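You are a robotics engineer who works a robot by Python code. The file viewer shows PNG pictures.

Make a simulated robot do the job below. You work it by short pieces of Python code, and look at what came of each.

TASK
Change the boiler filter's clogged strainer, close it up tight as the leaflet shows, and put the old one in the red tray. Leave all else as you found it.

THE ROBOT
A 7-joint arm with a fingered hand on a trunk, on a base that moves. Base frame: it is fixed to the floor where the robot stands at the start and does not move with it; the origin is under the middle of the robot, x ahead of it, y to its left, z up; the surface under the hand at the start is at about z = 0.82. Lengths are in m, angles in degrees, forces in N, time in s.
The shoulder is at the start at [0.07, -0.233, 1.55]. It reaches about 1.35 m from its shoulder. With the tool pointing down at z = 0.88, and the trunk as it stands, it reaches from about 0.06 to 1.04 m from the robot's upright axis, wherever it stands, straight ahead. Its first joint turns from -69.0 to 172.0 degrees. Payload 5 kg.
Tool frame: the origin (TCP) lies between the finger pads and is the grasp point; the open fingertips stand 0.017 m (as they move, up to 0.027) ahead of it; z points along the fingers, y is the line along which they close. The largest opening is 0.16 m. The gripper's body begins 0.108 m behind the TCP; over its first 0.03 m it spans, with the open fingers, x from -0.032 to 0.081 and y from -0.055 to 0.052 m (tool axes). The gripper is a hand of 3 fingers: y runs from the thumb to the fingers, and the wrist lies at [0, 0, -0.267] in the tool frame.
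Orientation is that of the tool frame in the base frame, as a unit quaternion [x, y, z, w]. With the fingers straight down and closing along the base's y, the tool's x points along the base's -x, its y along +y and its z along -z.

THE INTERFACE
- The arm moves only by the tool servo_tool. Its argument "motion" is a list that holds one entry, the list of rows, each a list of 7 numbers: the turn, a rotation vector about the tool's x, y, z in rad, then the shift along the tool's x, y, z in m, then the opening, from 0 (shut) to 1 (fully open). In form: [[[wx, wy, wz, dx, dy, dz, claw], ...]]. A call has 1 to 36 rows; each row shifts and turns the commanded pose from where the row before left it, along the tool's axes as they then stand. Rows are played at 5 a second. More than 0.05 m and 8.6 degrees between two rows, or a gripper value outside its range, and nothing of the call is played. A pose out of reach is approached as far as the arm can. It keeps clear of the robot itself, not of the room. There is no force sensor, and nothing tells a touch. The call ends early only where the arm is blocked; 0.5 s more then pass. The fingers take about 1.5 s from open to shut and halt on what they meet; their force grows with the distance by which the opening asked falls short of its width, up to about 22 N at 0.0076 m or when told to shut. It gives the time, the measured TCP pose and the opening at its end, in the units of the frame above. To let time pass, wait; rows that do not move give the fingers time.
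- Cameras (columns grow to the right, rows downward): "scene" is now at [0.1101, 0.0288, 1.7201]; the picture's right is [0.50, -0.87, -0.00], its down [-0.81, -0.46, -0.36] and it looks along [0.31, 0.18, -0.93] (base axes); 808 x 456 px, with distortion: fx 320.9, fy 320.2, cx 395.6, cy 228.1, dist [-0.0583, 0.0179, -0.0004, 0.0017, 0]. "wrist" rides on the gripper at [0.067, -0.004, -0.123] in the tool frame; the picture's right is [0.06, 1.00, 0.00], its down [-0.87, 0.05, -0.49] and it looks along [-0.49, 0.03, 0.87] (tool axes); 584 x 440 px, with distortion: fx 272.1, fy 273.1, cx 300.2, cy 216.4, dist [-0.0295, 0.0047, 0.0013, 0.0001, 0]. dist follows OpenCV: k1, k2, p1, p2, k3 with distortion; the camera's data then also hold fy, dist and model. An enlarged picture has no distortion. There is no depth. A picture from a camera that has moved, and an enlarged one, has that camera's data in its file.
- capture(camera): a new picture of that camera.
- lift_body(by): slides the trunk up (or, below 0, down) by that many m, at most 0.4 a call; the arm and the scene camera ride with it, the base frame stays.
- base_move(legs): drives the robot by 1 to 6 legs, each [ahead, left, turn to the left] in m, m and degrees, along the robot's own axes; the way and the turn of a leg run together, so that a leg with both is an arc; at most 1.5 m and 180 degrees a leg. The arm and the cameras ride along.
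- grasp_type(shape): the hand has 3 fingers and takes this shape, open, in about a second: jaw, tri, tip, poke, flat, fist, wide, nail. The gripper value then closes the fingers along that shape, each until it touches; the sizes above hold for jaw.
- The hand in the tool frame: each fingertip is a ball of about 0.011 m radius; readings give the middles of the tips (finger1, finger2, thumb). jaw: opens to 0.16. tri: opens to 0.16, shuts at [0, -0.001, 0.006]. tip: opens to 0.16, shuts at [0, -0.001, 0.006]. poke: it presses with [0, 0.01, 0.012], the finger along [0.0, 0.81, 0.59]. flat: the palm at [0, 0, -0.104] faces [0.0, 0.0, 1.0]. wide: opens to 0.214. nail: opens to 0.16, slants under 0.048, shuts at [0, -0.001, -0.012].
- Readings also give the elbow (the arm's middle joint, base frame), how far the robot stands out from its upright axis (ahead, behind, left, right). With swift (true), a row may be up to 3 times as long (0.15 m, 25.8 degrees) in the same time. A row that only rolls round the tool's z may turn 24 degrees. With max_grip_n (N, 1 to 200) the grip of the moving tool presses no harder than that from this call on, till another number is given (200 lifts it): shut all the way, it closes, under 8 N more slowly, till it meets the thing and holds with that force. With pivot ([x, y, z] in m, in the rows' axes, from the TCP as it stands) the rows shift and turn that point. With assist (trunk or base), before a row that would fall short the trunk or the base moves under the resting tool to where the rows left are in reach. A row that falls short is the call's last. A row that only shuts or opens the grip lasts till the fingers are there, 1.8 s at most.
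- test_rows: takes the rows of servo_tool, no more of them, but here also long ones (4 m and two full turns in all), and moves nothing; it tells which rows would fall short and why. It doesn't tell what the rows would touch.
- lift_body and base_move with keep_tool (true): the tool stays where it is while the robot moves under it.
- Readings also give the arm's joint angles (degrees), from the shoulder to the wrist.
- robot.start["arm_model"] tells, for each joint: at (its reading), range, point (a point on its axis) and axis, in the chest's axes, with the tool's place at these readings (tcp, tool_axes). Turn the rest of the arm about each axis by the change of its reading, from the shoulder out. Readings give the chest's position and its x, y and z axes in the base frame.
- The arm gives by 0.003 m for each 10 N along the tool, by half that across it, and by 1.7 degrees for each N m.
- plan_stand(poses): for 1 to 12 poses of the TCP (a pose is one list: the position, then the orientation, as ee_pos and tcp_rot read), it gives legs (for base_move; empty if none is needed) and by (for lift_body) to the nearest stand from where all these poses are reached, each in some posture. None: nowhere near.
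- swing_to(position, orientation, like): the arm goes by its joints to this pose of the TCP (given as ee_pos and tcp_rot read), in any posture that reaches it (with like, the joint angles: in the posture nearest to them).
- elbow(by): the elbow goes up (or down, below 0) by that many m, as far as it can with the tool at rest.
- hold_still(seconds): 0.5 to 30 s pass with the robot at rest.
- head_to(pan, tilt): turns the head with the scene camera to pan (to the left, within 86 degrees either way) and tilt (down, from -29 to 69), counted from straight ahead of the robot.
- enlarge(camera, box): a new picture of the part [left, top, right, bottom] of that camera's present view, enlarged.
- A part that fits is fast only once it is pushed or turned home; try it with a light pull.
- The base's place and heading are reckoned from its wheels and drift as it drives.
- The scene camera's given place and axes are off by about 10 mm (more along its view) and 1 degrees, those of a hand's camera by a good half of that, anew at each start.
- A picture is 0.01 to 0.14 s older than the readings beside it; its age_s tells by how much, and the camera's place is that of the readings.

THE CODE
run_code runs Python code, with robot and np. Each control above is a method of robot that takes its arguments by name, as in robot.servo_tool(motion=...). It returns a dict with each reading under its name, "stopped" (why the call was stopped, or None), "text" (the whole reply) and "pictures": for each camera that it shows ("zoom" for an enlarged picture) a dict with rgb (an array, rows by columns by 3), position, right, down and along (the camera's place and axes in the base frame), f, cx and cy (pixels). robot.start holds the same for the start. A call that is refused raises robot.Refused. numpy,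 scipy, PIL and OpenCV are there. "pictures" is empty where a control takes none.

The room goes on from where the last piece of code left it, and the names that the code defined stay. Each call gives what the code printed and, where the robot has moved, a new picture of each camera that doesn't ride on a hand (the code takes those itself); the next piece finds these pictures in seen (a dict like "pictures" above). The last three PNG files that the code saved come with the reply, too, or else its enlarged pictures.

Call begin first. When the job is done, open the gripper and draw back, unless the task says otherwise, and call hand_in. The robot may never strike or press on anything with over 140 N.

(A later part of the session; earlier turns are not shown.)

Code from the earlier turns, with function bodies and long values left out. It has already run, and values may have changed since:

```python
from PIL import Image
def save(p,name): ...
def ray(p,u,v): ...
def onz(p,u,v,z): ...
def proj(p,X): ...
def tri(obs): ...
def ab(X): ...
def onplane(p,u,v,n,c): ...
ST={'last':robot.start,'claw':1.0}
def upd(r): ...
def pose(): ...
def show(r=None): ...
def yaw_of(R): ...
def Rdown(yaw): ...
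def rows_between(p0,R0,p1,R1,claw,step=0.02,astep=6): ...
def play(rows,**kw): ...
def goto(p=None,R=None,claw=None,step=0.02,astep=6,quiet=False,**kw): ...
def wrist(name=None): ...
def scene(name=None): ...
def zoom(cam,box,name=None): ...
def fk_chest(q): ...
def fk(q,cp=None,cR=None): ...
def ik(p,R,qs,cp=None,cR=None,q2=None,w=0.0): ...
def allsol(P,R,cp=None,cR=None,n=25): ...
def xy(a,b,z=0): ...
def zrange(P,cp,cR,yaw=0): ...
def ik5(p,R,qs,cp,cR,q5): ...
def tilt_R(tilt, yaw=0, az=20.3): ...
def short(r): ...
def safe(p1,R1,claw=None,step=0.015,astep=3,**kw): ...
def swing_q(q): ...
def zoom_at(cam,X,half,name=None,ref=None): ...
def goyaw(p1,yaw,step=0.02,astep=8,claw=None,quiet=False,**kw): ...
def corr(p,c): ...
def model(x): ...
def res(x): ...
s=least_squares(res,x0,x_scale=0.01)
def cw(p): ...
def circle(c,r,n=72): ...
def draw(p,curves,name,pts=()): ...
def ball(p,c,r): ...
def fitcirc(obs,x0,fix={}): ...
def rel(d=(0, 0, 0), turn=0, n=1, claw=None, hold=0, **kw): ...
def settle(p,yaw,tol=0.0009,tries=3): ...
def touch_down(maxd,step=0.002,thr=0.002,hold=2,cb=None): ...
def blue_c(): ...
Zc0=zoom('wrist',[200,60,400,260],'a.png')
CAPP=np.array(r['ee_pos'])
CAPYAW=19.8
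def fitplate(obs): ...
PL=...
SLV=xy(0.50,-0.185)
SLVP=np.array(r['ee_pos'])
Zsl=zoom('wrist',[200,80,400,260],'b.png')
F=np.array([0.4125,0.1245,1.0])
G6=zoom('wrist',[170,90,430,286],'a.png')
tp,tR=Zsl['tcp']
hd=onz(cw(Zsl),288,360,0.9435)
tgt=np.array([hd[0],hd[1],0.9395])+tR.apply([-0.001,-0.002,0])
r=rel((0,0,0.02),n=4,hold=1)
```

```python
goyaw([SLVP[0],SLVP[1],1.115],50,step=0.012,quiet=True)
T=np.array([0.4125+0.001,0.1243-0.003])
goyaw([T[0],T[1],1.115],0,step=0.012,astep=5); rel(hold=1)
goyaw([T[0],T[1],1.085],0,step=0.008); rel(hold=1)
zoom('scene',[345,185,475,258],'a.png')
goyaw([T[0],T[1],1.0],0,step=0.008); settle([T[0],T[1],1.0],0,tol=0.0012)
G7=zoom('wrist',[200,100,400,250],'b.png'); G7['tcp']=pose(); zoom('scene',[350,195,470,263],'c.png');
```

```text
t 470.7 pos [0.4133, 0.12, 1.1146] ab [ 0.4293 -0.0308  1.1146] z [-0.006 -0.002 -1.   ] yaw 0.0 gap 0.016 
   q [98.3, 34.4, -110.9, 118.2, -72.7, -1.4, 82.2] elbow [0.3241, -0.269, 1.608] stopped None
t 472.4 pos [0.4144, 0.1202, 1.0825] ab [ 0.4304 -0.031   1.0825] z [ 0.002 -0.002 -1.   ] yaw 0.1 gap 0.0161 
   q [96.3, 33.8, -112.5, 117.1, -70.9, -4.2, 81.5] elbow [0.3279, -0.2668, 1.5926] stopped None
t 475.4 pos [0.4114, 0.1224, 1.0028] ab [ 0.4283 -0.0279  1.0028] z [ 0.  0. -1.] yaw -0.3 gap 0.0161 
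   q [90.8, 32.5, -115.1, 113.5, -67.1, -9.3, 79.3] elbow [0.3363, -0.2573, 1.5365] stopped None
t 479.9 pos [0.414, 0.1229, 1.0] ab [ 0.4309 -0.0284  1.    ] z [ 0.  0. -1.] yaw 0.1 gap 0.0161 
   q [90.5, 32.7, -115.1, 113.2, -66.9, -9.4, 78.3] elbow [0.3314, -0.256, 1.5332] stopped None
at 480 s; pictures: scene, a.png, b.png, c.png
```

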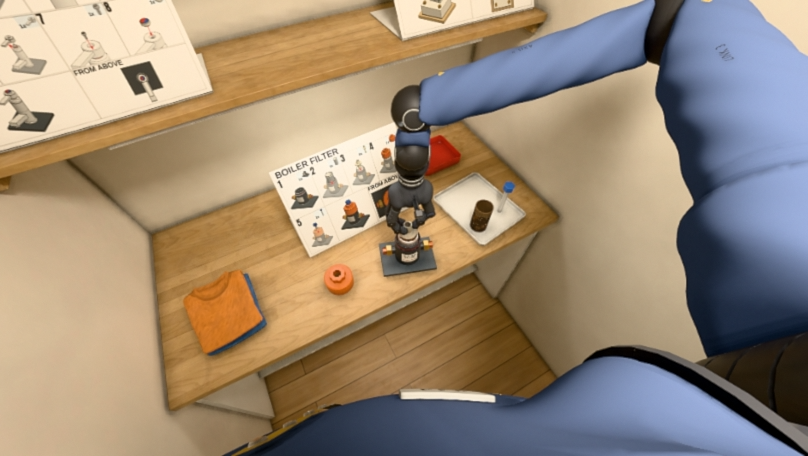

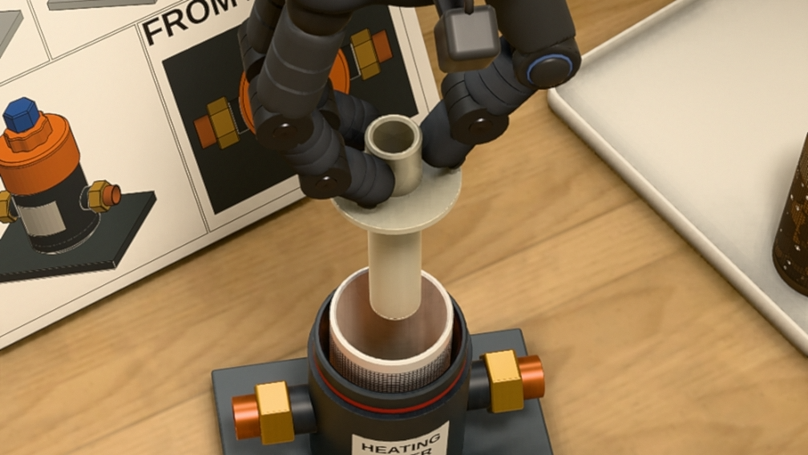

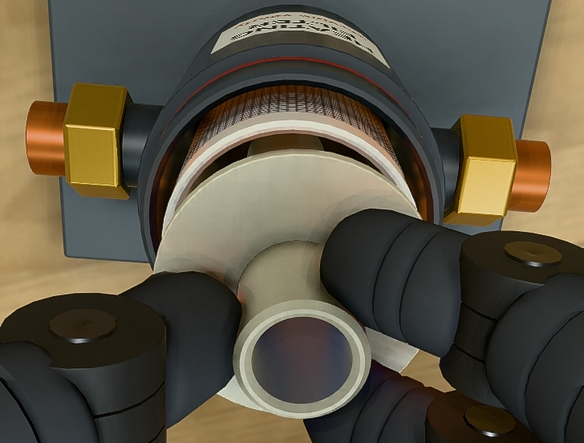

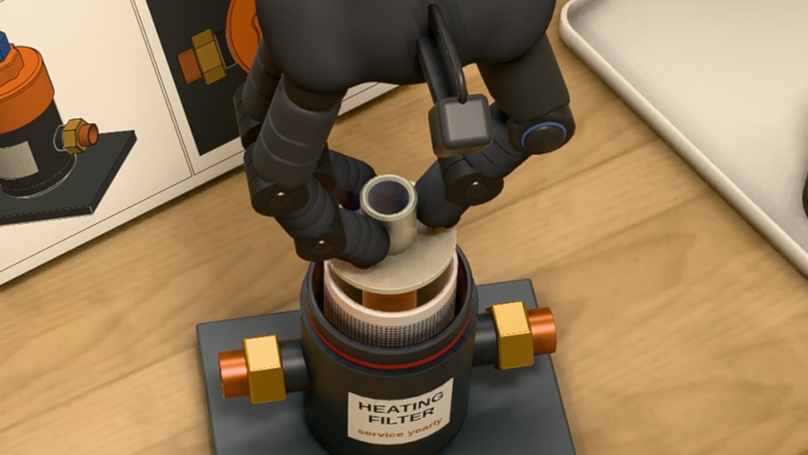

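```python
g=cw(G7)
fl=fitcirc([(g,[(292,154),(230,169),(180,212),(158,262),(360,172),(395,202),(240,404),(412,358)])],[.413,.124,.977,.029],fix=dict(r=0.029))
stt=fitcirc([(g,[(290,120),(230,134),(180,185),(350,135),(400,182)])],[.413,.124,.959,.0285],fix=dict(r=0.0285,z=0.959))
rm=fitcirc([(g,[(290,85),(152,220),(430,215),(200,118),(380,118)])],[.413,.124,.938,.0335],fix=dict(z=0.938))
rel((0,0,-0.008),n=3,hold=2); show()
hit=touch_down(0.006,step=0.002,thr=0.003); print(hit)
G8=zoom('wrist',[200,100,400,250],'a.png'); G8['tcp']=pose(); zoom('scene',[365,205,455,256],'b.png');
```

```text
circle [0.4136 0.1248 0.9755 0.029 ] res [ 3.4  2.3 -1.  -2.3  0.1 -4.5  0.6  1.9]
circle [0.4103 0.1239 0.959  0.0285] res [ 1.2  1.2 -2.4 -0.1 -1.8]
circle [0.4131 0.1241 0.938  0.0343] res [ 0.9 -0.2  0.4 -0.1 -1. ]
t 481.0 pos [0.4125, 0.1212, 0.992] ab [ 0.4289 -0.0294  0.992 ] z [ 0.  0. -1.] yaw 0.1 gap 0.0161 
   q [89.8, 32.5, -115.2, 112.7, -66.6, -10.0, 78.0] elbow [0.3351, -0.2531, 1.5269] stopped None
0.99 [0.4122, 0.1218, 0.9908] 0.0008 0.0161 
0.988 [0.4133, 0.1219, 0.9888] 0.0008 0.0161 
0.986 [0.4136, 0.1218, 0.9851] -0.0009 0.016 
False
at 483 s; pictures: scene, a.png, b.png
```

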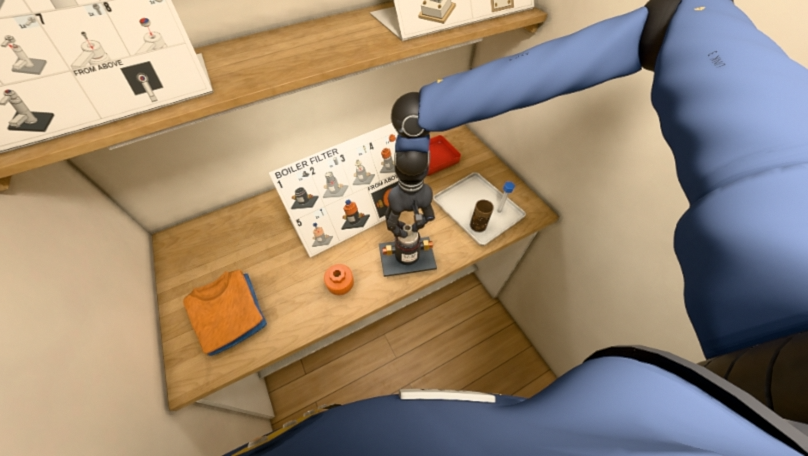

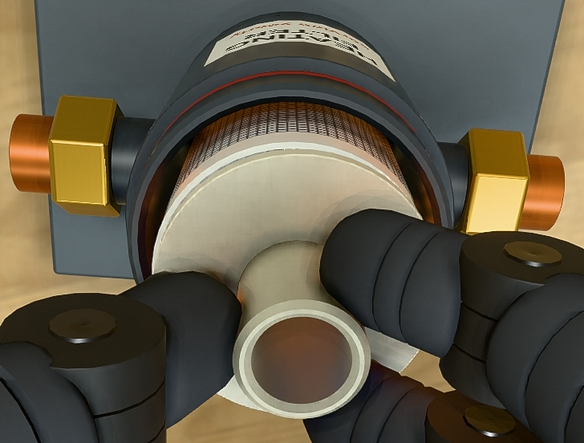

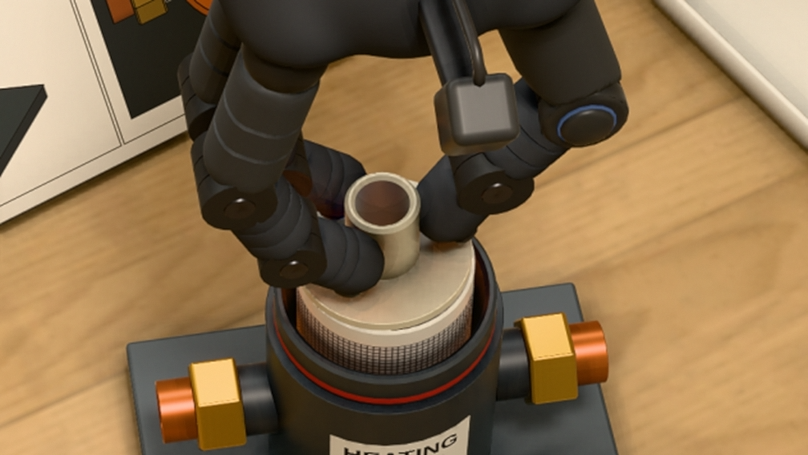

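```python
rel((-0.0008,0,0),hold=1)
hit=touch_down(0.006,step=0.0015,thr=0.0015); print(hit)
rel((0,0,0.0015),hold=1)
for c in [0.11,0.14,0.19]:
    r=rel(claw=c,hold=1)
show()
G9=zoom('wrist',[200,110,400,260],'a.png')
rel((0,0,0.005),hold=1); rel(claw=0.35,hold=1); rel((0,0,0.03),n=4)
goyaw([F[0],F[1],1.06],0,claw=0.8); rel(hold=2)
O4=zoom_at('wrist',[F[0],F[1],0.96],90,'b.png')
goyaw([F[0],F[1],1.06],180); rel(hold=2)
O5=zoom_at('wrist',[F[0],F[1],0.96],90,'c.png')
```

```text
0.9836 [0.4142, 0.1219, 0.9825] -0.0011 0.016 
0.9821 [0.4144, 0.1219, 0.9823] 0.0002 0.016 
0.9806 [0.413, 0.1224, 0.9828] 0.0022 0.0161 
True
t 489.5 pos [0.4132, 0.1207, 0.9808] ab [ 0.4294 -0.0302  0.9808] z [ 0.  0. -1.] yaw 0.1 gap 0.0303 
   q [89.0, 32.4, -115.3, 112.1, -66.2, -10.5, 77.5] elbow [0.3368, -0.256, 1.5216] stopped None
t 493.3 pos [0.4139, 0.1234, 1.06] ab [ 0.431  -0.0279  1.06  ] z [ 0.     0.004 -1.   ] yaw -0.2 gap 0.1247 
   q [95.0, 33.5, -113.2, 116.3, -69.8, -5.4, 81.4] elbow [0.3322, -0.2668, 1.576] stopped None
t 499.2 pos [0.4118, 0.1261, 1.0603] ab [ 0.43   -0.0246  1.0603] z [-0.008 -0.004 -1.   ] yaw -179.8 gap 0.1269 
   q [103.0, 29.4, -124.4, 117.0, -60.5, -1.8, -96.5] elbow [0.3382, -0.2293, 1.6368] stopped None
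at 500 s; pictures: scene, a.png, b.png, c.png
```

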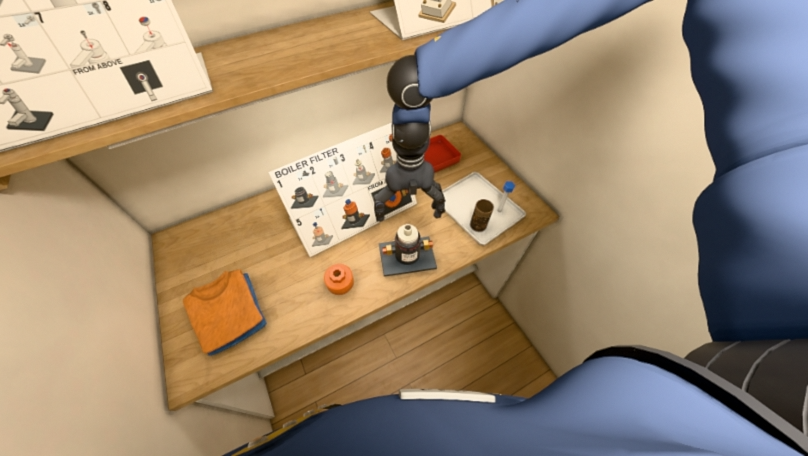

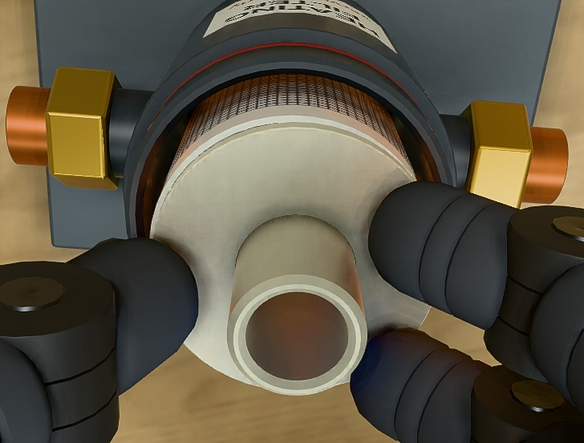

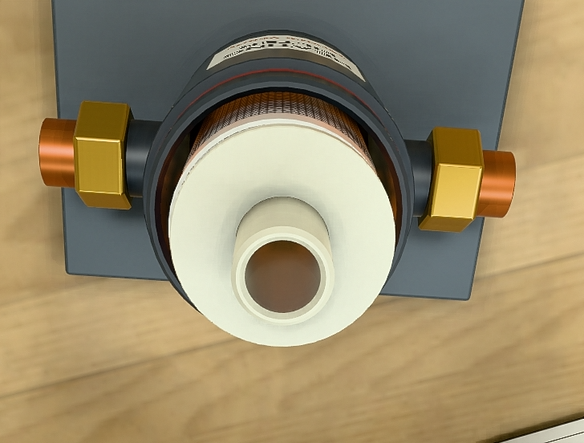

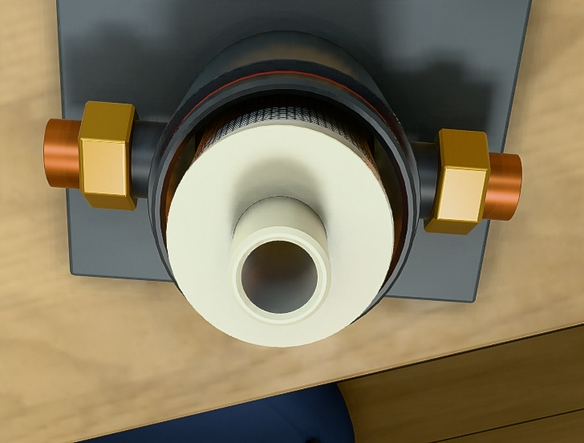

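```python
goyaw([F[0],F[1],1.07],100,quiet=True)
goyaw([CAPP[0],CAPP[1],1.05],CAPYAW,claw=0.68)
goyaw([CAPP[0],CAPP[1],0.90],CAPYAW,step=0.015); rel(hold=2)
Zc=zoom('wrist',[170,70,430,266],'a.png'); Zc['tcp']=pose()
```

```text
t 505.0 pos [0.3536, 0.3466, 1.051] ab [0.4519 0.2024 1.051 ] z [-0.0004  0.002  -1.    ] yaw 20.4 gap 0.1081 
   q [93.4, 10.3, -110.1, 112.3, -70.7, -4.4, 80.3] elbow [0.4002, -0.0502, 1.5554] stopped None
t 507.7 pos [0.3563, 0.3435, 0.8991] ab [0.4533 0.1986 0.8991] z [ 0.0063 -0.0009 -1.    ] yaw 19.9 gap 0.1081 
   q [82.3, 8.5, -117.3, 102.6, -63.7, -14.0, 72.8] elbow [0.398, -0.0339, 1.4541] stopped None
at 508 s; pictures: scene, a.png
```

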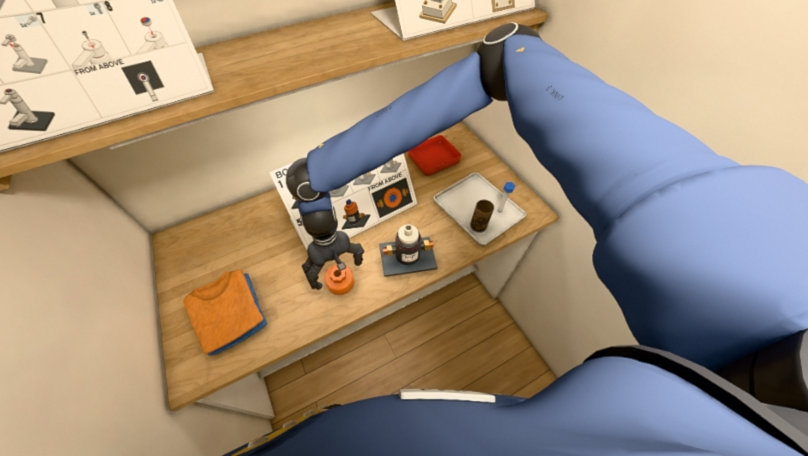

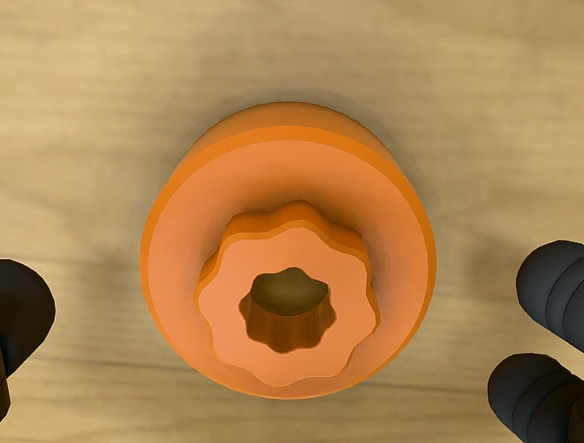

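```python
c=fitcirc([(cw(Zc),[(140,258),(437,262),(289,126),(287,399)])],[.356,.344,.862,.043],fix=dict(r=0.0428))
tp,tR=pose(); tgt=np.array([c[0],c[1],0.8485])+tR.apply([0,-0.0008,0]); print(tgt,CAPP)
goyaw(tgt+[0,0,0.008],CAPYAW,step=0.008); settle(tgt+[0,0,0.008],CAPYAW,tol=0.0012)
goyaw(tgt,CAPYAW,step=0.004); rel(hold=2); show()
r=rel(claw=0.0,hold=2,max_grip_n=200); show(r); print(r['fingertips']); CAPZ=r['ee_pos'][2]
Ck2=wrist('a.png')
r=rel((0,0,0.02),n=4,hold=1); show(r)
goyaw([tgt[0],tgt[1],1.07],CAPYAW,step=0.015,quiet=True)
Ck3=wrist('b.png')
```

```text
circle [0.3564 0.3464 0.8617 0.0428] res [ 0.2  0.2 -0.2 -0.3]
[0.3567 0.3456 0.8485] [0.3554 0.3446 0.8471]
t 509.9 pos [0.3567, 0.3459, 0.8573] ab [0.4546 0.2007 0.8573] z [ 0.002   0.0003 -1.    ] yaw 19.5 gap 0.1081 
   q [79.3, 7.6, -119.0, 98.7, -61.3, -15.2, 70.6] elbow [0.3903, -0.0206, 1.425] stopped None
t 510.6 pos [0.3567, 0.3459, 0.8574] ab [0.4546 0.2007 0.8574] z [ 0.0016  0.0023 -1.    ] yaw 19.5 gap 0.1081 
   q [79.3, 7.6, -119.0, 98.7, -61.3, -15.3, 70.6] elbow [0.3903, -0.0206, 1.425] stopped None
t 511.5 pos [0.3567, 0.3476, 0.848] ab [0.4551 0.2023 0.848 ] z [-0.0007  0.0039 -1.    ] yaw 19.9 gap 0.1081 
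   q [78.7, 7.5, -119.3, 97.8, -60.8, -15.4, 69.3] elbow [0.3915, -0.0247, 1.4176] stopped None
t 512.2 pos [0.3567, 0.3448, 0.8486] ab [0.4542 0.1996 0.8486] z [ 0.0013  0.0043 -1.    ] yaw 19.9 gap 0.1081 
   q [78.7, 7.6, -119.3, 98.0, -60.7, -15.5, 69.4] elbow [0.3915, -0.0247, 1.4176] stopped None
t 514.4 pos [0.3567, 0.3448, 0.8483] ab [0.4542 0.1996 0.8483] z [ 0.0013  0.0043 -1.    ] yaw 19.9 gap 0.0762 
   q [78.7, 7.6, -119.3, 97.9, -60.7, -15.5, 69.3] elbow [0.3915, -0.0247, 1.4176] stopped None
[[0.0149, 0.0466, 0.0059], [-0.0149, 0.0479, 0.0067], [-0.0002, -0.0533, 0.0047]]
t 515.5 pos [0.3581, 0.3468, 0.8688] ab [0.4562 0.201  0.8688] z [ 0.0016  0.0023 -1.    ] yaw 19.8 gap 0.0761 
   q [80.2, 7.7, -118.7, 99.5, -61.6, -14.7, 70.7] elbow [0.3902, -0.0263, 1.4348] stopped None
at 519 s; pictures: scene, a.png, b.png
```

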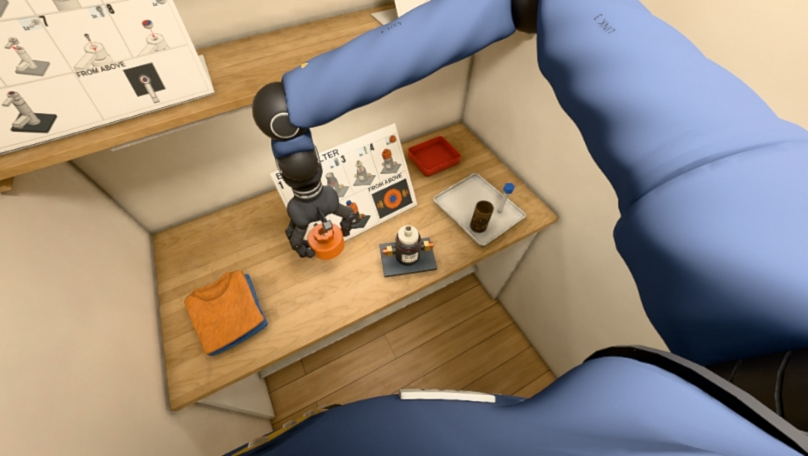

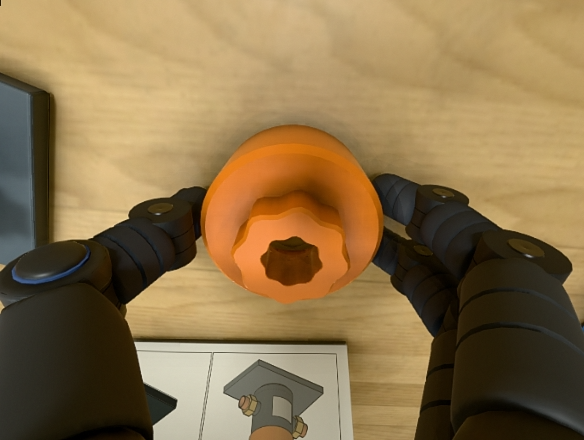

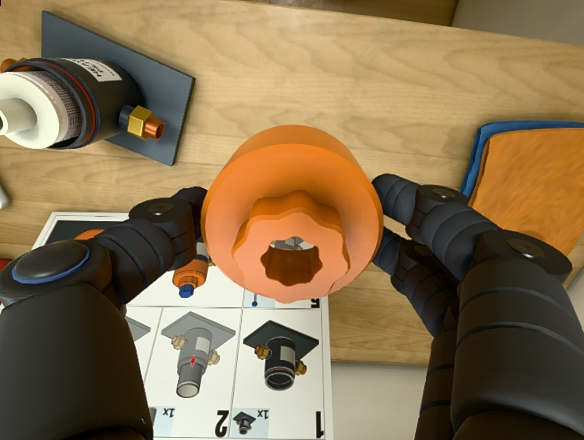

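```python
goyaw([F[0],F[1],1.07],110,step=0.015,quiet=True)
goyaw([F[0],F[1],1.07],245)
Tc=np.array([0.4130,0.1243,0])+Rdown(245).apply([0,0.0005,0])
goyaw(Tc+[0,0,1.025],245,step=0.008); settle(Tc+[0,0,1.025],245,tol=0.001)
zoom('scene',[345,185,475,258],'a.png')
goyaw(Tc+[0,0,0.99],245,step=0.005); settle(Tc+[0,0,0.99],245,tol=0.001)
Cw=wrist('b.png'); zoom('scene',[345,195,475,268],'c.png')
x=s.x.copy(); x[11:13]=PL[:2]; x[14]=PL[2]; x[13]=PL[3]; Dn=model(x)
print({k:np.round(proj(cw(Cw),Dn[k])[0],1) for k in ['P0','P1','P2','P3']})
```

```text
t 526.5 pos [0.4134, 0.1232, 1.0694] ab [ 0.4305 -0.0279  1.0694] z [-0.0028  0.0006 -1.    ] yaw -115.4 gap 0.0761 
   q [105.9, 28.0, -128.4, 117.3, -56.5, -0.8, -160.4] elbow [0.3391, -0.2189, 1.67] stopped None
t 528.0 pos [0.414, 0.1249, 1.026] ab [ 0.4316 -0.0265  1.026 ] z [ 0.0044  0.0005 -1.    ] yaw -114.9 gap 0.0761 
   q [102.7, 27.0, -130.0, 115.5, -54.5, -3.9, -161.8] elbow [0.3507, -0.2111, 1.6385] stopped None
t 532.0 pos [0.414, 0.123, 1.0237] ab [ 0.431  -0.0283  1.0237] z [ 0.0057  0.006  -1.    ] yaw -114.9 gap 0.0761 
   q [102.6, 27.3, -130.0, 115.5, -54.3, -4.1, -162.0] elbow [0.3464, -0.2159, 1.6374] stopped None
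t 533.8 pos [0.4137, 0.1235, 0.9906] ab [ 0.4309 -0.0277  0.9906] z [-0.0006 -0.0028 -1.    ] yaw -114.9 gap 0.0761 
   q [100.4, 26.0, -131.2, 113.6, -53.0, -5.4, -162.7] elbow [0.3599, -0.2052, 1.6158] stopped None
t 537.4 pos [0.4117, 0.1237, 0.99] ab [ 0.429  -0.0268  0.99  ] z [-0.0017 -0.0011 -1.    ] yaw -114.9 gap 0.0761 
   q [100.3, 26.2, -131.2, 113.8, -52.9, -5.5, -162.7] elbow [0.3538, -0.2028, 1.6125] stopped None
{'P0': array([277.8, 226.6]), 'P1': array([207.2,  80.3]), 'P2': array([329.4,  25.9]), 'P3': array([375.2, 194.5])}
at 537 s; pictures: scene, a.png, b.png, c.png
```

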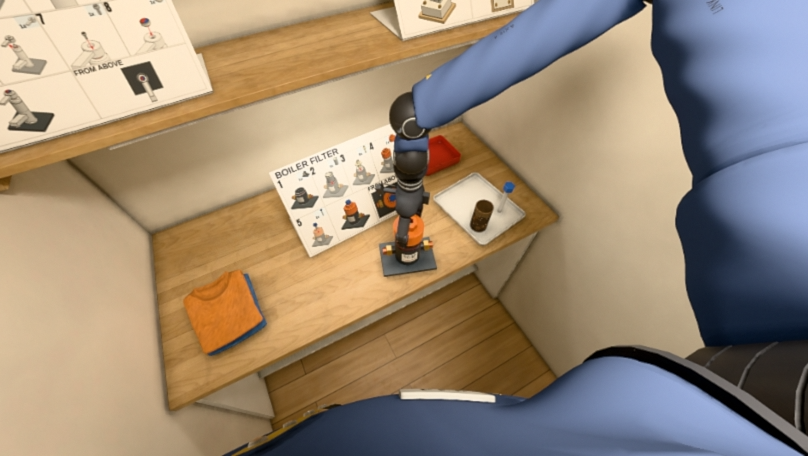

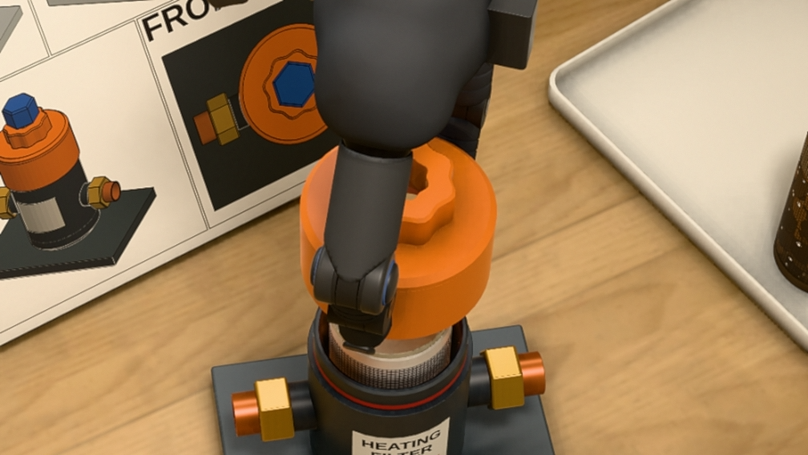

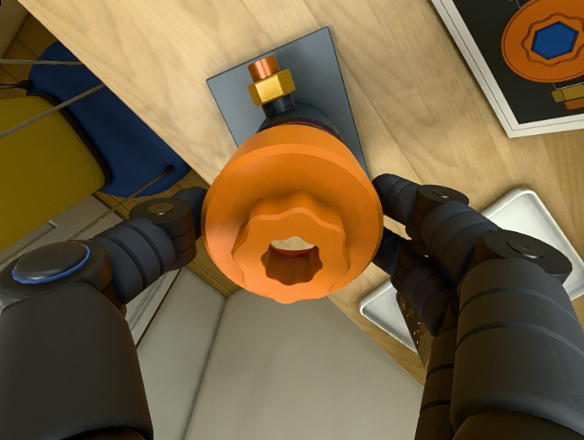

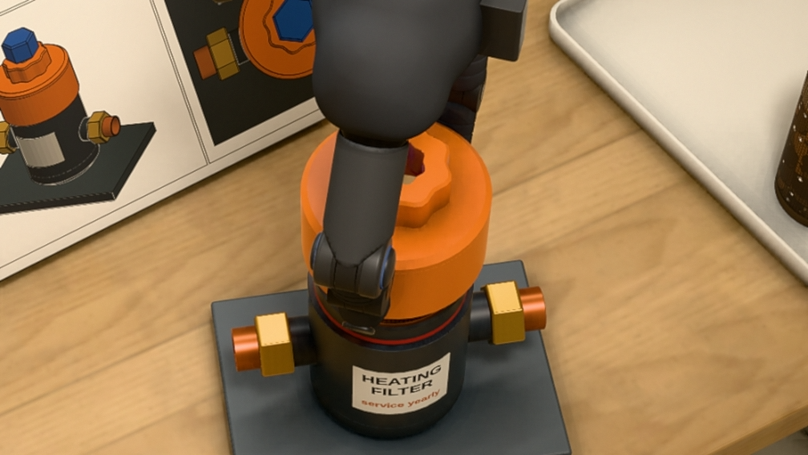

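```python
rel((0.0012,0.0003,-0.004),n=2,hold=2); show()
hit=touch_down(0.03,step=0.002,thr=0.003); print(hit)
Cw=zoom('wrist',[170,20,430,320],'a.png'); zoom('scene',[345,195,475,268],'b.png');
```

```text
t 538.3 pos [0.4133, 0.1237, 0.9854] ab [ 0.4305 -0.0274  0.9854] z [-0.0017 -0.0011 -1.    ] yaw -114.9 gap 0.0761 
   q [100.0, 26.1, -131.3, 113.3, -52.7, -5.5, -163.0] elbow [0.3564, -0.2038, 1.6122] stopped None
0.9834 [0.4135, 0.1236, 0.9844] 0.001 0.0761 
0.9814 [0.4147, 0.1253, 0.9825] 0.0011 0.0761 
0.9794 [0.4129, 0.1252, 0.9812] 0.0018 0.0761 
0.9774 [0.4118, 0.1238, 0.9783] 0.0009 0.0761 
0.9754 [0.4129, 0.124, 0.9766] 0.0012 0.0761 
0.9734 [0.4141, 0.1238, 0.974] 0.0006 0.0761 
0.9714 [0.4136, 0.1239, 0.9715] 0.0001 0.0761 
0.9694 [0.4127, 0.1251, 0.9684] -0.001 0.0761 
0.9674 [0.4127, 0.1248, 0.9688] 0.0014 0.0761 
0.9654 [0.4126, 0.1245, 0.9659] 0.0005 0.0762 
0.9634 [0.4146, 0.1242, 0.963] -0.0004 0.0762 
0.9614 [0.4137, 0.1242, 0.9618] 0.0004 0.076 
0.9594 [0.4136, 0.1237, 0.9604] 0.001 0.076 
0.9574 [0.4136, 0.1237, 0.9601] 0.0027 0.076 
0.9554 [0.4149, 0.1238, 0.9604] 0.005 0.0765 
True
at 549 s; pictures: scene, a.png, b.png
```

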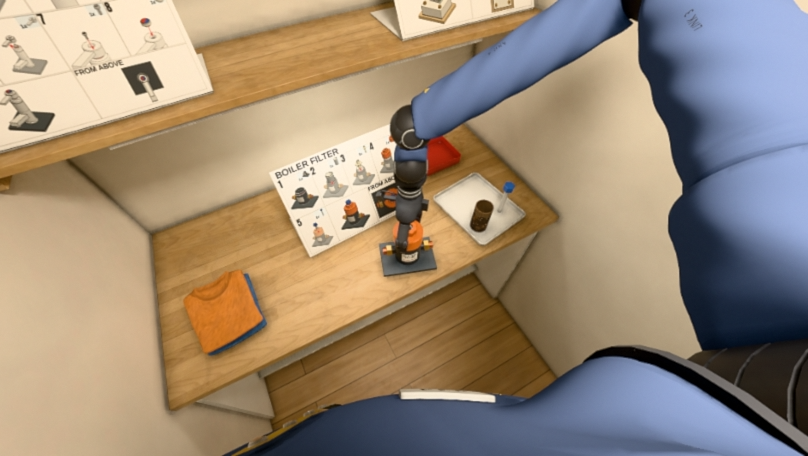

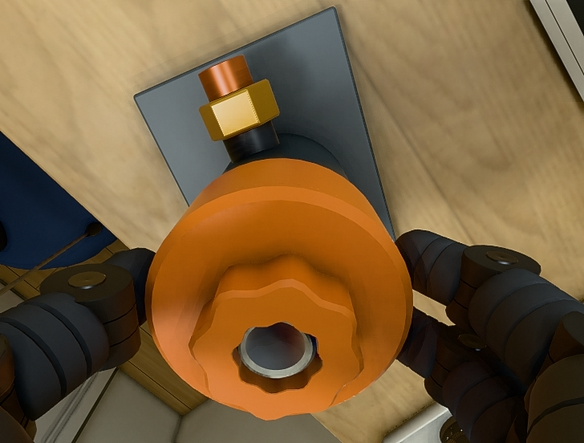

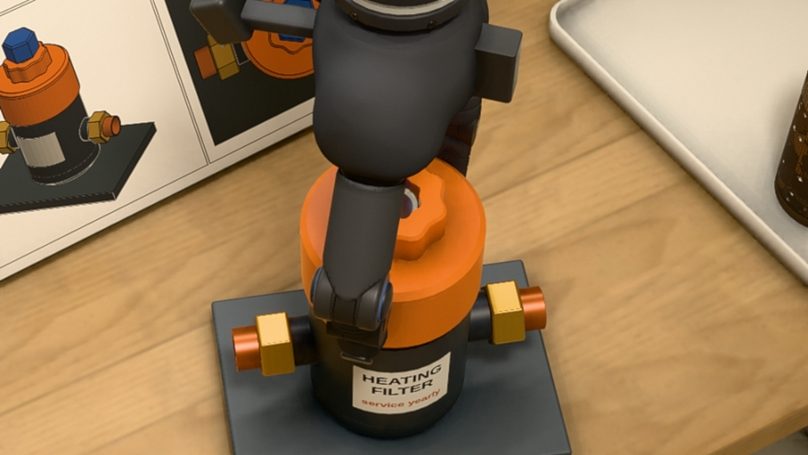

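```python
rel((0,0,0.002)); zc=0.9574; total=0
def screw(n,deg=20,feed=0.00025,rows=4,stop_lag=4):
    global zc,total
    for i in range(n):
        r=rel((0,0,-feed),turn=-deg,n=rows,hold=1); zc-=feed; total+=deg
        y=yaw_of(pose()[1].as_matrix()); lag=(y-ST['yaw']+180)%360-180
        print(total,'yaw',ST['yaw'],'lag',round(lag,1),'zc',round(zc,4),r['ee_pos'],round(r['ee_pos'][2]-zc,4),r['finger_gap'],r['joint angles'][6],r['stopped'])
        if r['stopped'] or lag>stop_lag: return False
    return True
screw(16)
Cw=zoom('wrist',[170,20,430,320],'a.png'); zoom('scene',[345,195,475,268],'b.png');
```

```text
20 yaw 225 lag 0.0 zc 0.9572 [0.4146, 0.1234, 0.9603] 0.0031 0.076 -145.5 None
40 yaw 205 lag 0.4 zc 0.9569 [0.4143, 0.1238, 0.9593] 0.0024 0.0759 -126.6 None
60 yaw 185 lag 0.3 zc 0.9567 [0.414, 0.1236, 0.9591] 0.0024 0.076 -107.6 None
80 yaw 165 lag 0.4 zc 0.9564 [0.4137, 0.1225, 0.9592] 0.0028 0.076 -88.1 None
100 yaw 145 lag 0.4 zc 0.9562 [0.4133, 0.1224, 0.959] 0.0028 0.076 -68.4 None
120 yaw 125 lag 0.1 zc 0.9559 [0.4133, 0.1238, 0.959] 0.0031 0.0763 -49.0 None
140 yaw 105 lag 0.3 zc 0.9557 [0.4128, 0.1238, 0.9588] 0.0031 0.0763 -29.7 None
160 yaw 85 lag 0.4 zc 0.9554 [0.4109, 0.1234, 0.9589] 0.0035 0.0763 -9.9 None
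180 yaw 65 lag 0.3 zc 0.9552 [0.4107, 0.1238, 0.9587] 0.0035 0.0763 9.5 None
200 yaw 45 lag 0.0 zc 0.9549 [0.4114, 0.124, 0.9587] 0.0038 0.0764 29.9 None
220 yaw 25 lag 0.4 zc 0.9547 [0.4115, 0.1243, 0.9586] 0.0039 0.0763 49.0 None
240 yaw 5 lag 0.4 zc 0.9544 [0.4113, 0.1248, 0.9585] 0.0041 0.0763 69.4 None
260 yaw -15 lag 0.3 zc 0.9542 [0.4116, 0.1252, 0.9583] 0.0041 0.0763 88.9 None
280 yaw -35 lag 0.4 zc 0.9539 [0.4124, 0.1257, 0.9579] 0.004 0.0762 109.4 None
300 yaw -55 lag 0.1 zc 0.9537 [0.4126, 0.1257, 0.9567] 0.003 0.0761 129.4 None
320 yaw -75 lag 0.5 zc 0.9534 [0.4131, 0.1254, 0.9564] 0.003 0.0761 148.7 None
at 568 s; pictures: scene, a.png, b.png
```

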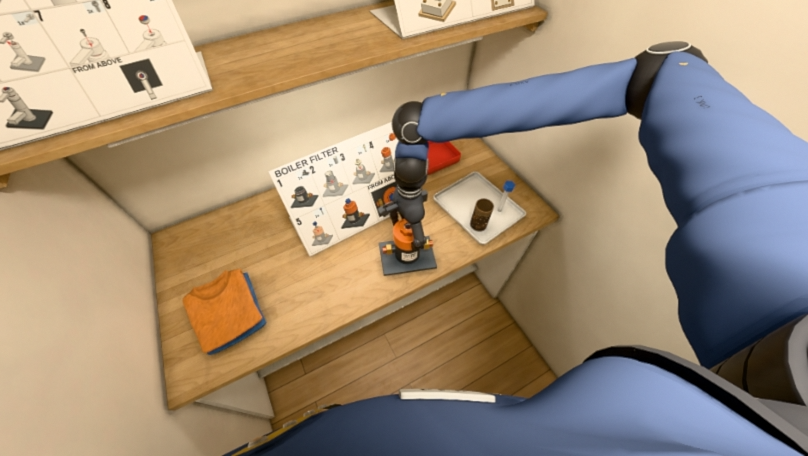

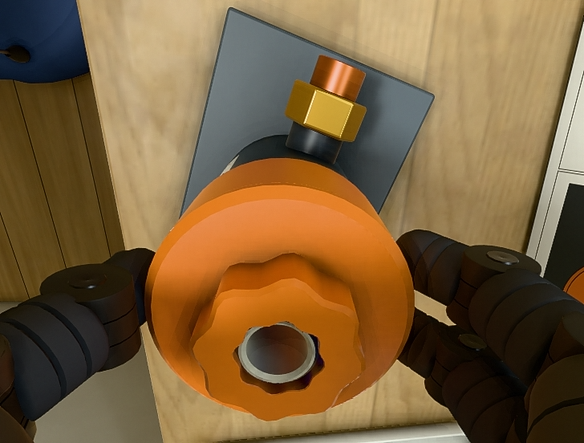

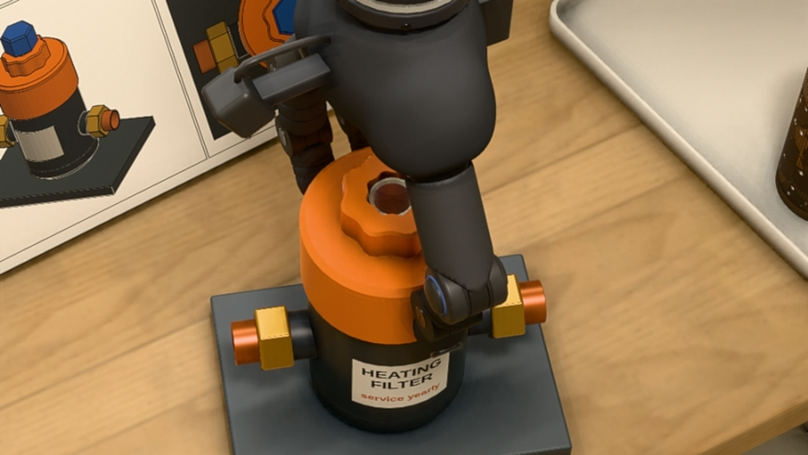

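```python
def regrip(z,yaw=245):
    global zc
    p,_=pose()
    rel((0,0,p[2]-zc),hold=1)
    rel(claw=0.68,hold=1)
    goyaw([F[0]+0.0003,F[1],z],yaw,astep=8,quiet=True); settle([F[0]+0.0003,F[1],z],yaw,tol=0.001)
    r=rel(claw=0.0,hold=2); show(r)
    zc=r['ee_pos'][2]
regrip(0.9565)
Ca=zoom('wrist',[170,20,430,320],'a.png')
rel((0,0,-0.002)); zc-=0.002
screw(16)
Cw=zoom('wrist',[170,20,430,320],'b.png'); zoom('scene',[345,195,475,268],'c.png');
```

```text
t 585.7 pos [0.4119, 0.1247, 0.9566] ab [ 0.4296 -0.0259  0.9566] z [ 0.0038 -0.0023 -1.    ] yaw -114.7 gap 0.1025 
   q [96.6, 26.3, -130.3, 111.7, -53.0, -7.9, -164.4] elbow [0.3594, -0.2065, 1.5794] stopped None
t 588.0 pos [0.4122, 0.1245, 0.956] ab [ 0.4298 -0.0262  0.956 ] z [ 0.0038 -0.0023 -1.    ] yaw -114.7 gap 0.0755 
   q [96.6, 26.3, -130.3, 111.7, -53.0, -7.9, -164.4] elbow [0.3594, -0.2065, 1.5794] stopped None
340 yaw 225 lag -0.2 zc 0.9537 [0.4111, 0.1235, 0.9552] 0.0015 0.0756 -145.1 None
360 yaw 205 lag -0.0 zc 0.9535 [0.4123, 0.1232, 0.954] 0.0005 0.0756 -125.4 None
380 yaw 185 lag -0.1 zc 0.9533 [0.4122, 0.1233, 0.9538] 0.0005 0.0756 -106.2 None
400 yaw 165 lag 0.3 zc 0.953 [0.4122, 0.1234, 0.9535] 0.0005 0.0756 -86.4 None
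420 yaw 145 lag 0.1 zc 0.9528 [0.4116, 0.1235, 0.954] 0.0012 0.0756 -66.8 None
440 yaw 125 lag 0.3 zc 0.9525 [0.4115, 0.1236, 0.9538] 0.0013 0.0755 -46.9 None
460 yaw 105 lag 0.1 zc 0.9523 [0.4116, 0.1237, 0.9535] 0.0012 0.0755 -27.4 None
480 yaw 85 lag 0.2 zc 0.952 [0.4119, 0.1245, 0.9526] 0.0006 0.0755 -7.9 None
500 yaw 65 lag 0.1 zc 0.9518 [0.4119, 0.1247, 0.9523] 0.0005 0.0755 11.9 None
520 yaw 45 lag 0.4 zc 0.9515 [0.4121, 0.1247, 0.9522] 0.0007 0.0755 31.3 None
540 yaw 25 lag 0.2 zc 0.9513 [0.4118, 0.1241, 0.9528] 0.0015 0.0755 51.0 None
560 yaw 5 lag 0.3 zc 0.951 [0.4118, 0.1241, 0.9526] 0.0016 0.0755 71.2 None
580 yaw -15 lag -0.2 zc 0.9508 [0.412, 0.124, 0.9524] 0.0016 0.0755 92.0 None
600 yaw -35 lag 0.3 zc 0.9505 [0.4117, 0.1249, 0.9515] 0.001 0.0754 111.3 None
620 yaw -55 lag 0.3 zc 0.9503 [0.4118, 0.1249, 0.9512] 0.0009 0.0754 131.8 None
640 yaw -75 lag 0.3 zc 0.95 [0.4118, 0.1247, 0.951] 0.001 0.0754 151.3 None
at 607 s; pictures: scene, a.png, b.png, c.png
```

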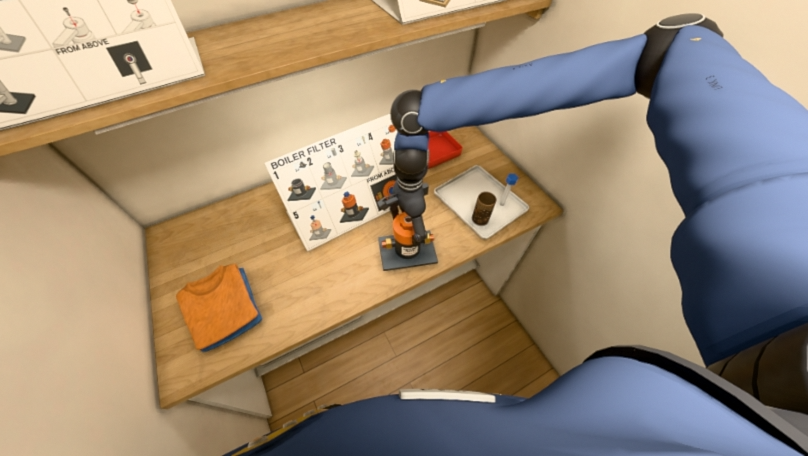

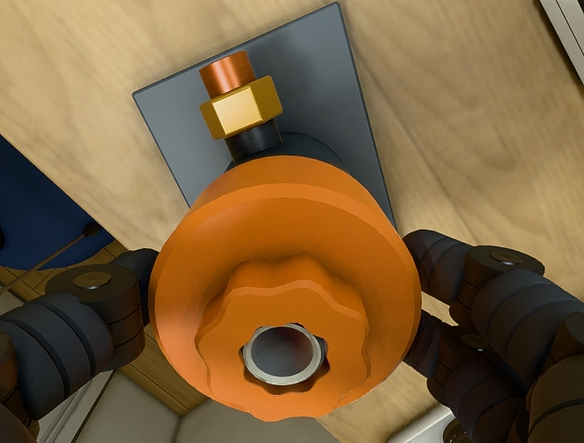

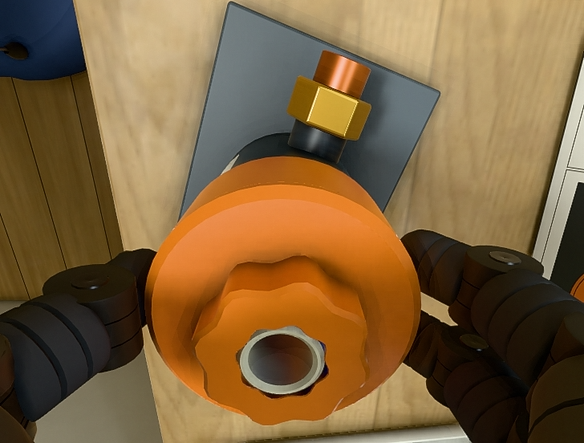

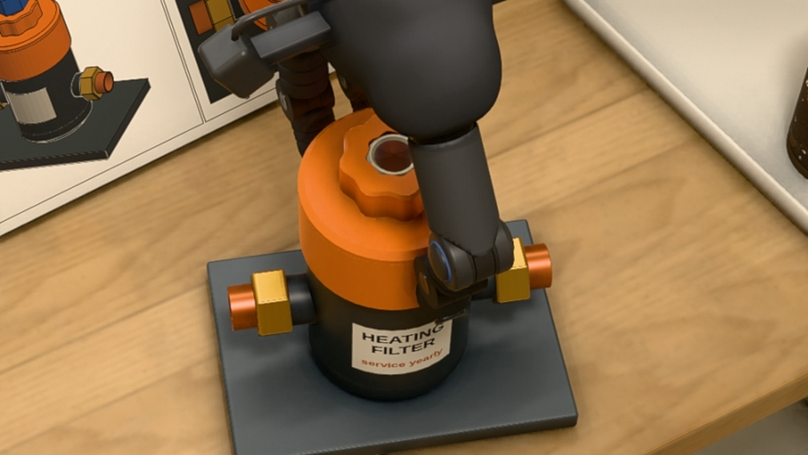

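```python
regrip(0.952)
Ca=zoom('wrist',[170,20,430,320],'a.png'); Ca['tcp']=pose()
rel((0,0,-0.003)); zc-=0.003
ok=screw(30,deg=10,feed=0.000125,rows=2,stop_lag=1.1); print(ok)
Cw=zoom('wrist',[170,20,430,320],'b.png'); Cw['tcp']=pose(); zoom('scene',[345,195,475,268],'c.png');
```

```text
t 622.8 pos [0.4128, 0.1246, 0.9514] ab [ 0.4304 -0.0264  0.9514] z [ 0.0006  0.0028 -1.    ] yaw -115.2 gap 0.1048 
   q [96.8, 28.0, -127.4, 112.8, -56.0, -7.3, -164.2] elbow [0.352, -0.2198, 1.5549] stopped None
t 625.0 pos [0.4126, 0.1246, 0.9514] ab [ 0.4302 -0.0263  0.9514] z [ 0.0006  0.0028 -1.    ] yaw -115.3 gap 0.076 
   q [96.8, 28.0, -127.4, 112.9, -56.0, -7.3, -164.1] elbow [0.352, -0.2198, 1.5549] stopped None
650 yaw 235 lag -0.1 zc 0.9483 [0.4127, 0.1246, 0.9508] 0.0025 0.0758 -154.5 None
660 yaw 225 lag 0.0 zc 0.9481 [0.4122, 0.1241, 0.9504] 0.0023 0.0758 -145.1 None
670 yaw 215 lag 0.3 zc 0.948 [0.4121, 0.1242, 0.9503] 0.0023 0.0757 -135.6 None
680 yaw 205 lag -0.0 zc 0.9479 [0.4122, 0.1242, 0.9501] 0.0022 0.0757 -126.0 None
690 yaw 195 lag 0.1 zc 0.9478 [0.4122, 0.1242, 0.95] 0.0022 0.0757 -116.4 None
700 yaw 185 lag 0.0 zc 0.9476 [0.4121, 0.1242, 0.9499] 0.0023 0.0757 -106.9 None
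710 yaw 175 lag -0.0 zc 0.9475 [0.412, 0.1242, 0.9499] 0.0024 0.0757 -96.9 None
720 yaw 165 lag 0.1 zc 0.9474 [0.4131, 0.1245, 0.951] 0.0036 0.0757 -87.8 None
730 yaw 155 lag 0.0 zc 0.9473 [0.4132, 0.1245, 0.9509] 0.0036 0.0757 -78.2 None
740 yaw 145 lag 0.1 zc 0.9471 [0.4133, 0.1245, 0.9508] 0.0037 0.0757 -68.3 None
750 yaw 135 lag 0.1 zc 0.947 [0.4133, 0.1245, 0.9505] 0.0035 0.0755 -58.8 None
760 yaw 125 lag 0.1 zc 0.9469 [0.4134, 0.1245, 0.9506] 0.0037 0.0755 -49.0 None
770 yaw 115 lag -0.1 zc 0.9468 [0.4132, 0.1245, 0.9505] 0.0037 0.0757 -39.0 None
780 yaw 105 lag -0.2 zc 0.9466 [0.4129, 0.1245, 0.9491] 0.0025 0.0757 -29.2 None
790 yaw 95 lag -0.1 zc 0.9465 [0.4129, 0.1245, 0.949] 0.0025 0.0755 -19.5 None
800 yaw 85 lag -0.1 zc 0.9464 [0.4128, 0.1245, 0.9488] 0.0024 0.0759 -9.9 None
810 yaw 75 lag -0.2 zc 0.9463 [0.4127, 0.1244, 0.9487] 0.0024 0.0759 0.4 None
820 yaw 65 lag -0.2 zc 0.9461 [0.413, 0.1244, 0.9486] 0.0025 0.0759 9.9 None
830 yaw 55 lag -0.3 zc 0.946 [0.4122, 0.1251, 0.9491] 0.0031 0.0759 19.9 None
840 yaw 45 lag 0.3 zc 0.9459 [0.4122, 0.1251, 0.9491] 0.0032 0.0759 29.2 None
850 yaw 35 lag -0.1 zc 0.9458 [0.4121, 0.1253, 0.9491] 0.0033 0.0759 39.4 None
860 yaw 25 lag 0.1 zc 0.9456 [0.4122, 0.1253, 0.9488] 0.0032 0.0758 49.5 None
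870 yaw 15 lag -0.1 zc 0.9455 [0.4123, 0.1254, 0.9488] 0.0033 0.0758 60.0 None
880 yaw 5 lag 0.3 zc 0.9454 [0.4123, 0.1255, 0.9486] 0.0032 0.0759 69.6 None
890 yaw -5 lag 0.4 zc 0.9453 [0.4123, 0.1254, 0.9486] 0.0033 0.0759 79.2 None
900 yaw -15 lag 0.6 zc 0.9451 [0.4131, 0.1249, 0.9483] 0.0032 0.0759 89.5 None
910 yaw -25 lag 2.4 zc 0.945 [0.412, 0.1248, 0.9473] 0.0023 0.0758 97.5 None
False
at 646 s; pictures: scene, a.png, b.png, c.png
```

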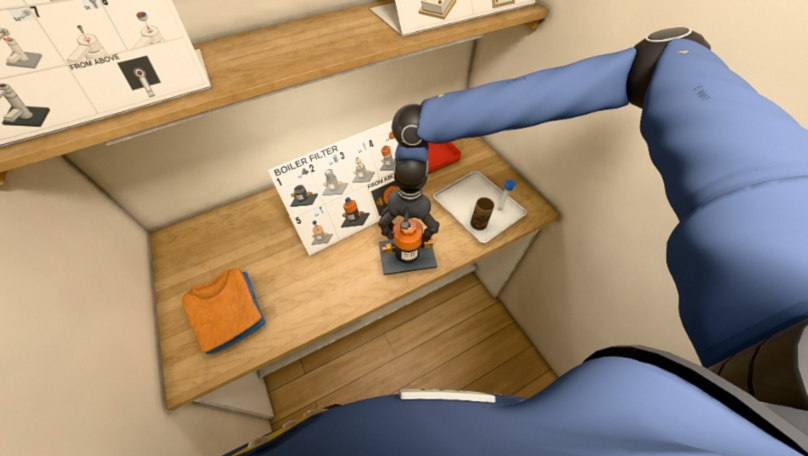

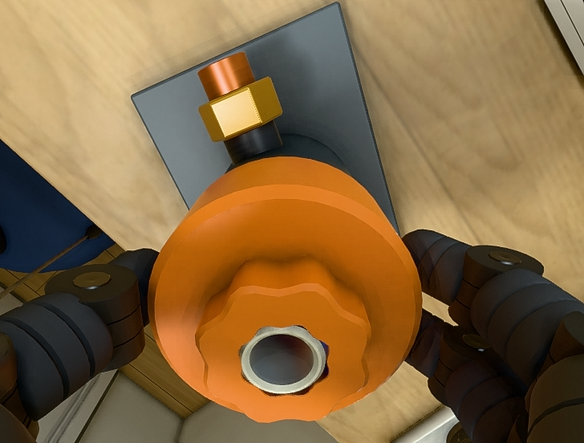

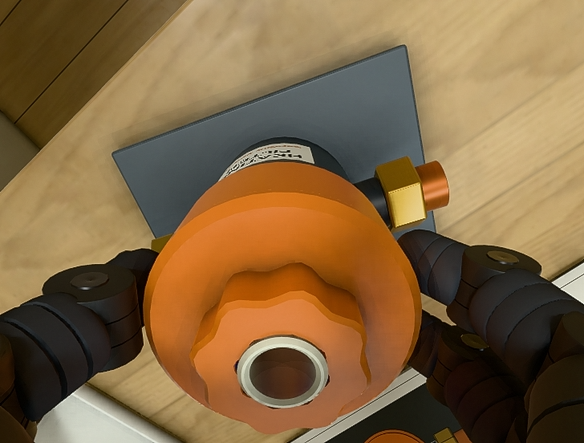

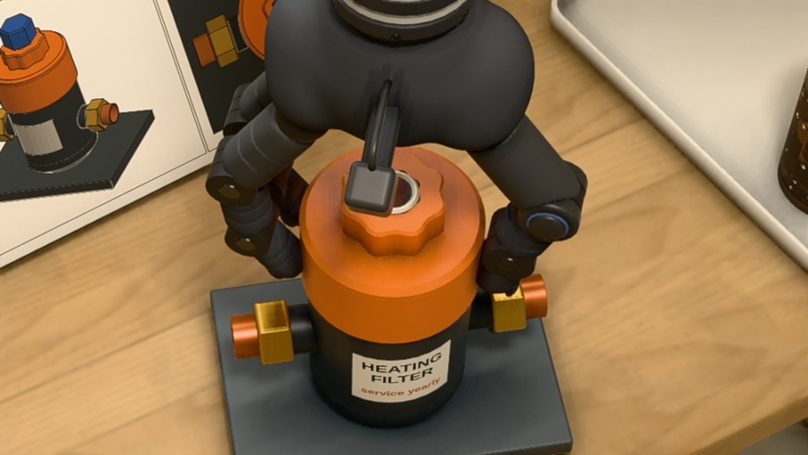

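```python
from scipy.ndimage import map_coordinates, gaussian_filter
def top_view(p,c,z,half=0.035,n=350):
    xs=np.linspace(-half,half,n); X,Y=np.meshgrid(-xs,-xs,indexing='ij')   # up = +x, left = +y
    P=np.stack([c[0]+X,c[1]+Y,np.full_like(X,z)],-1).reshape(-1,3)
    uv=proj(p,P); im=np.asarray(p['rgb']).astype(float)
    return np.stack([map_coordinates(im[...,k],[uv[:,1],uv[:,0]],order=1) for k in range(3)],-1).reshape(n,n,3).astype(np.uint8)
ok=screw(1,deg=8,feed=0.0,rows=4,stop_lag=9)
Cx=zoom('wrist',[170,20,430,320],'a.png'); Cx['tcp']=pose()
ok=screw(1,deg=8,feed=0.0,rows=4,stop_lag=9)
Cy=zoom('wrist',[170,20,430,320],'b.png'); Cy['tcp']=pose()
tv=[top_view(cw(p_),F,0.9885) for p_ in (Zc0,Cw,Cx,Cy)]
Image.fromarray(np.concatenate(tv,1)).save('c.png')
```

```text
918 yaw -33 lag 2.6 zc 0.945 [0.4129, 0.1234, 0.9454] 0.0004 0.0764 105.3 None
926 yaw -41 lag 2.0 zc 0.945 [0.4107, 0.1258, 0.9452] 0.0002 0.0758 113.6 None
at 648 s; pictures: scene, a.png, b.png, c.png
```

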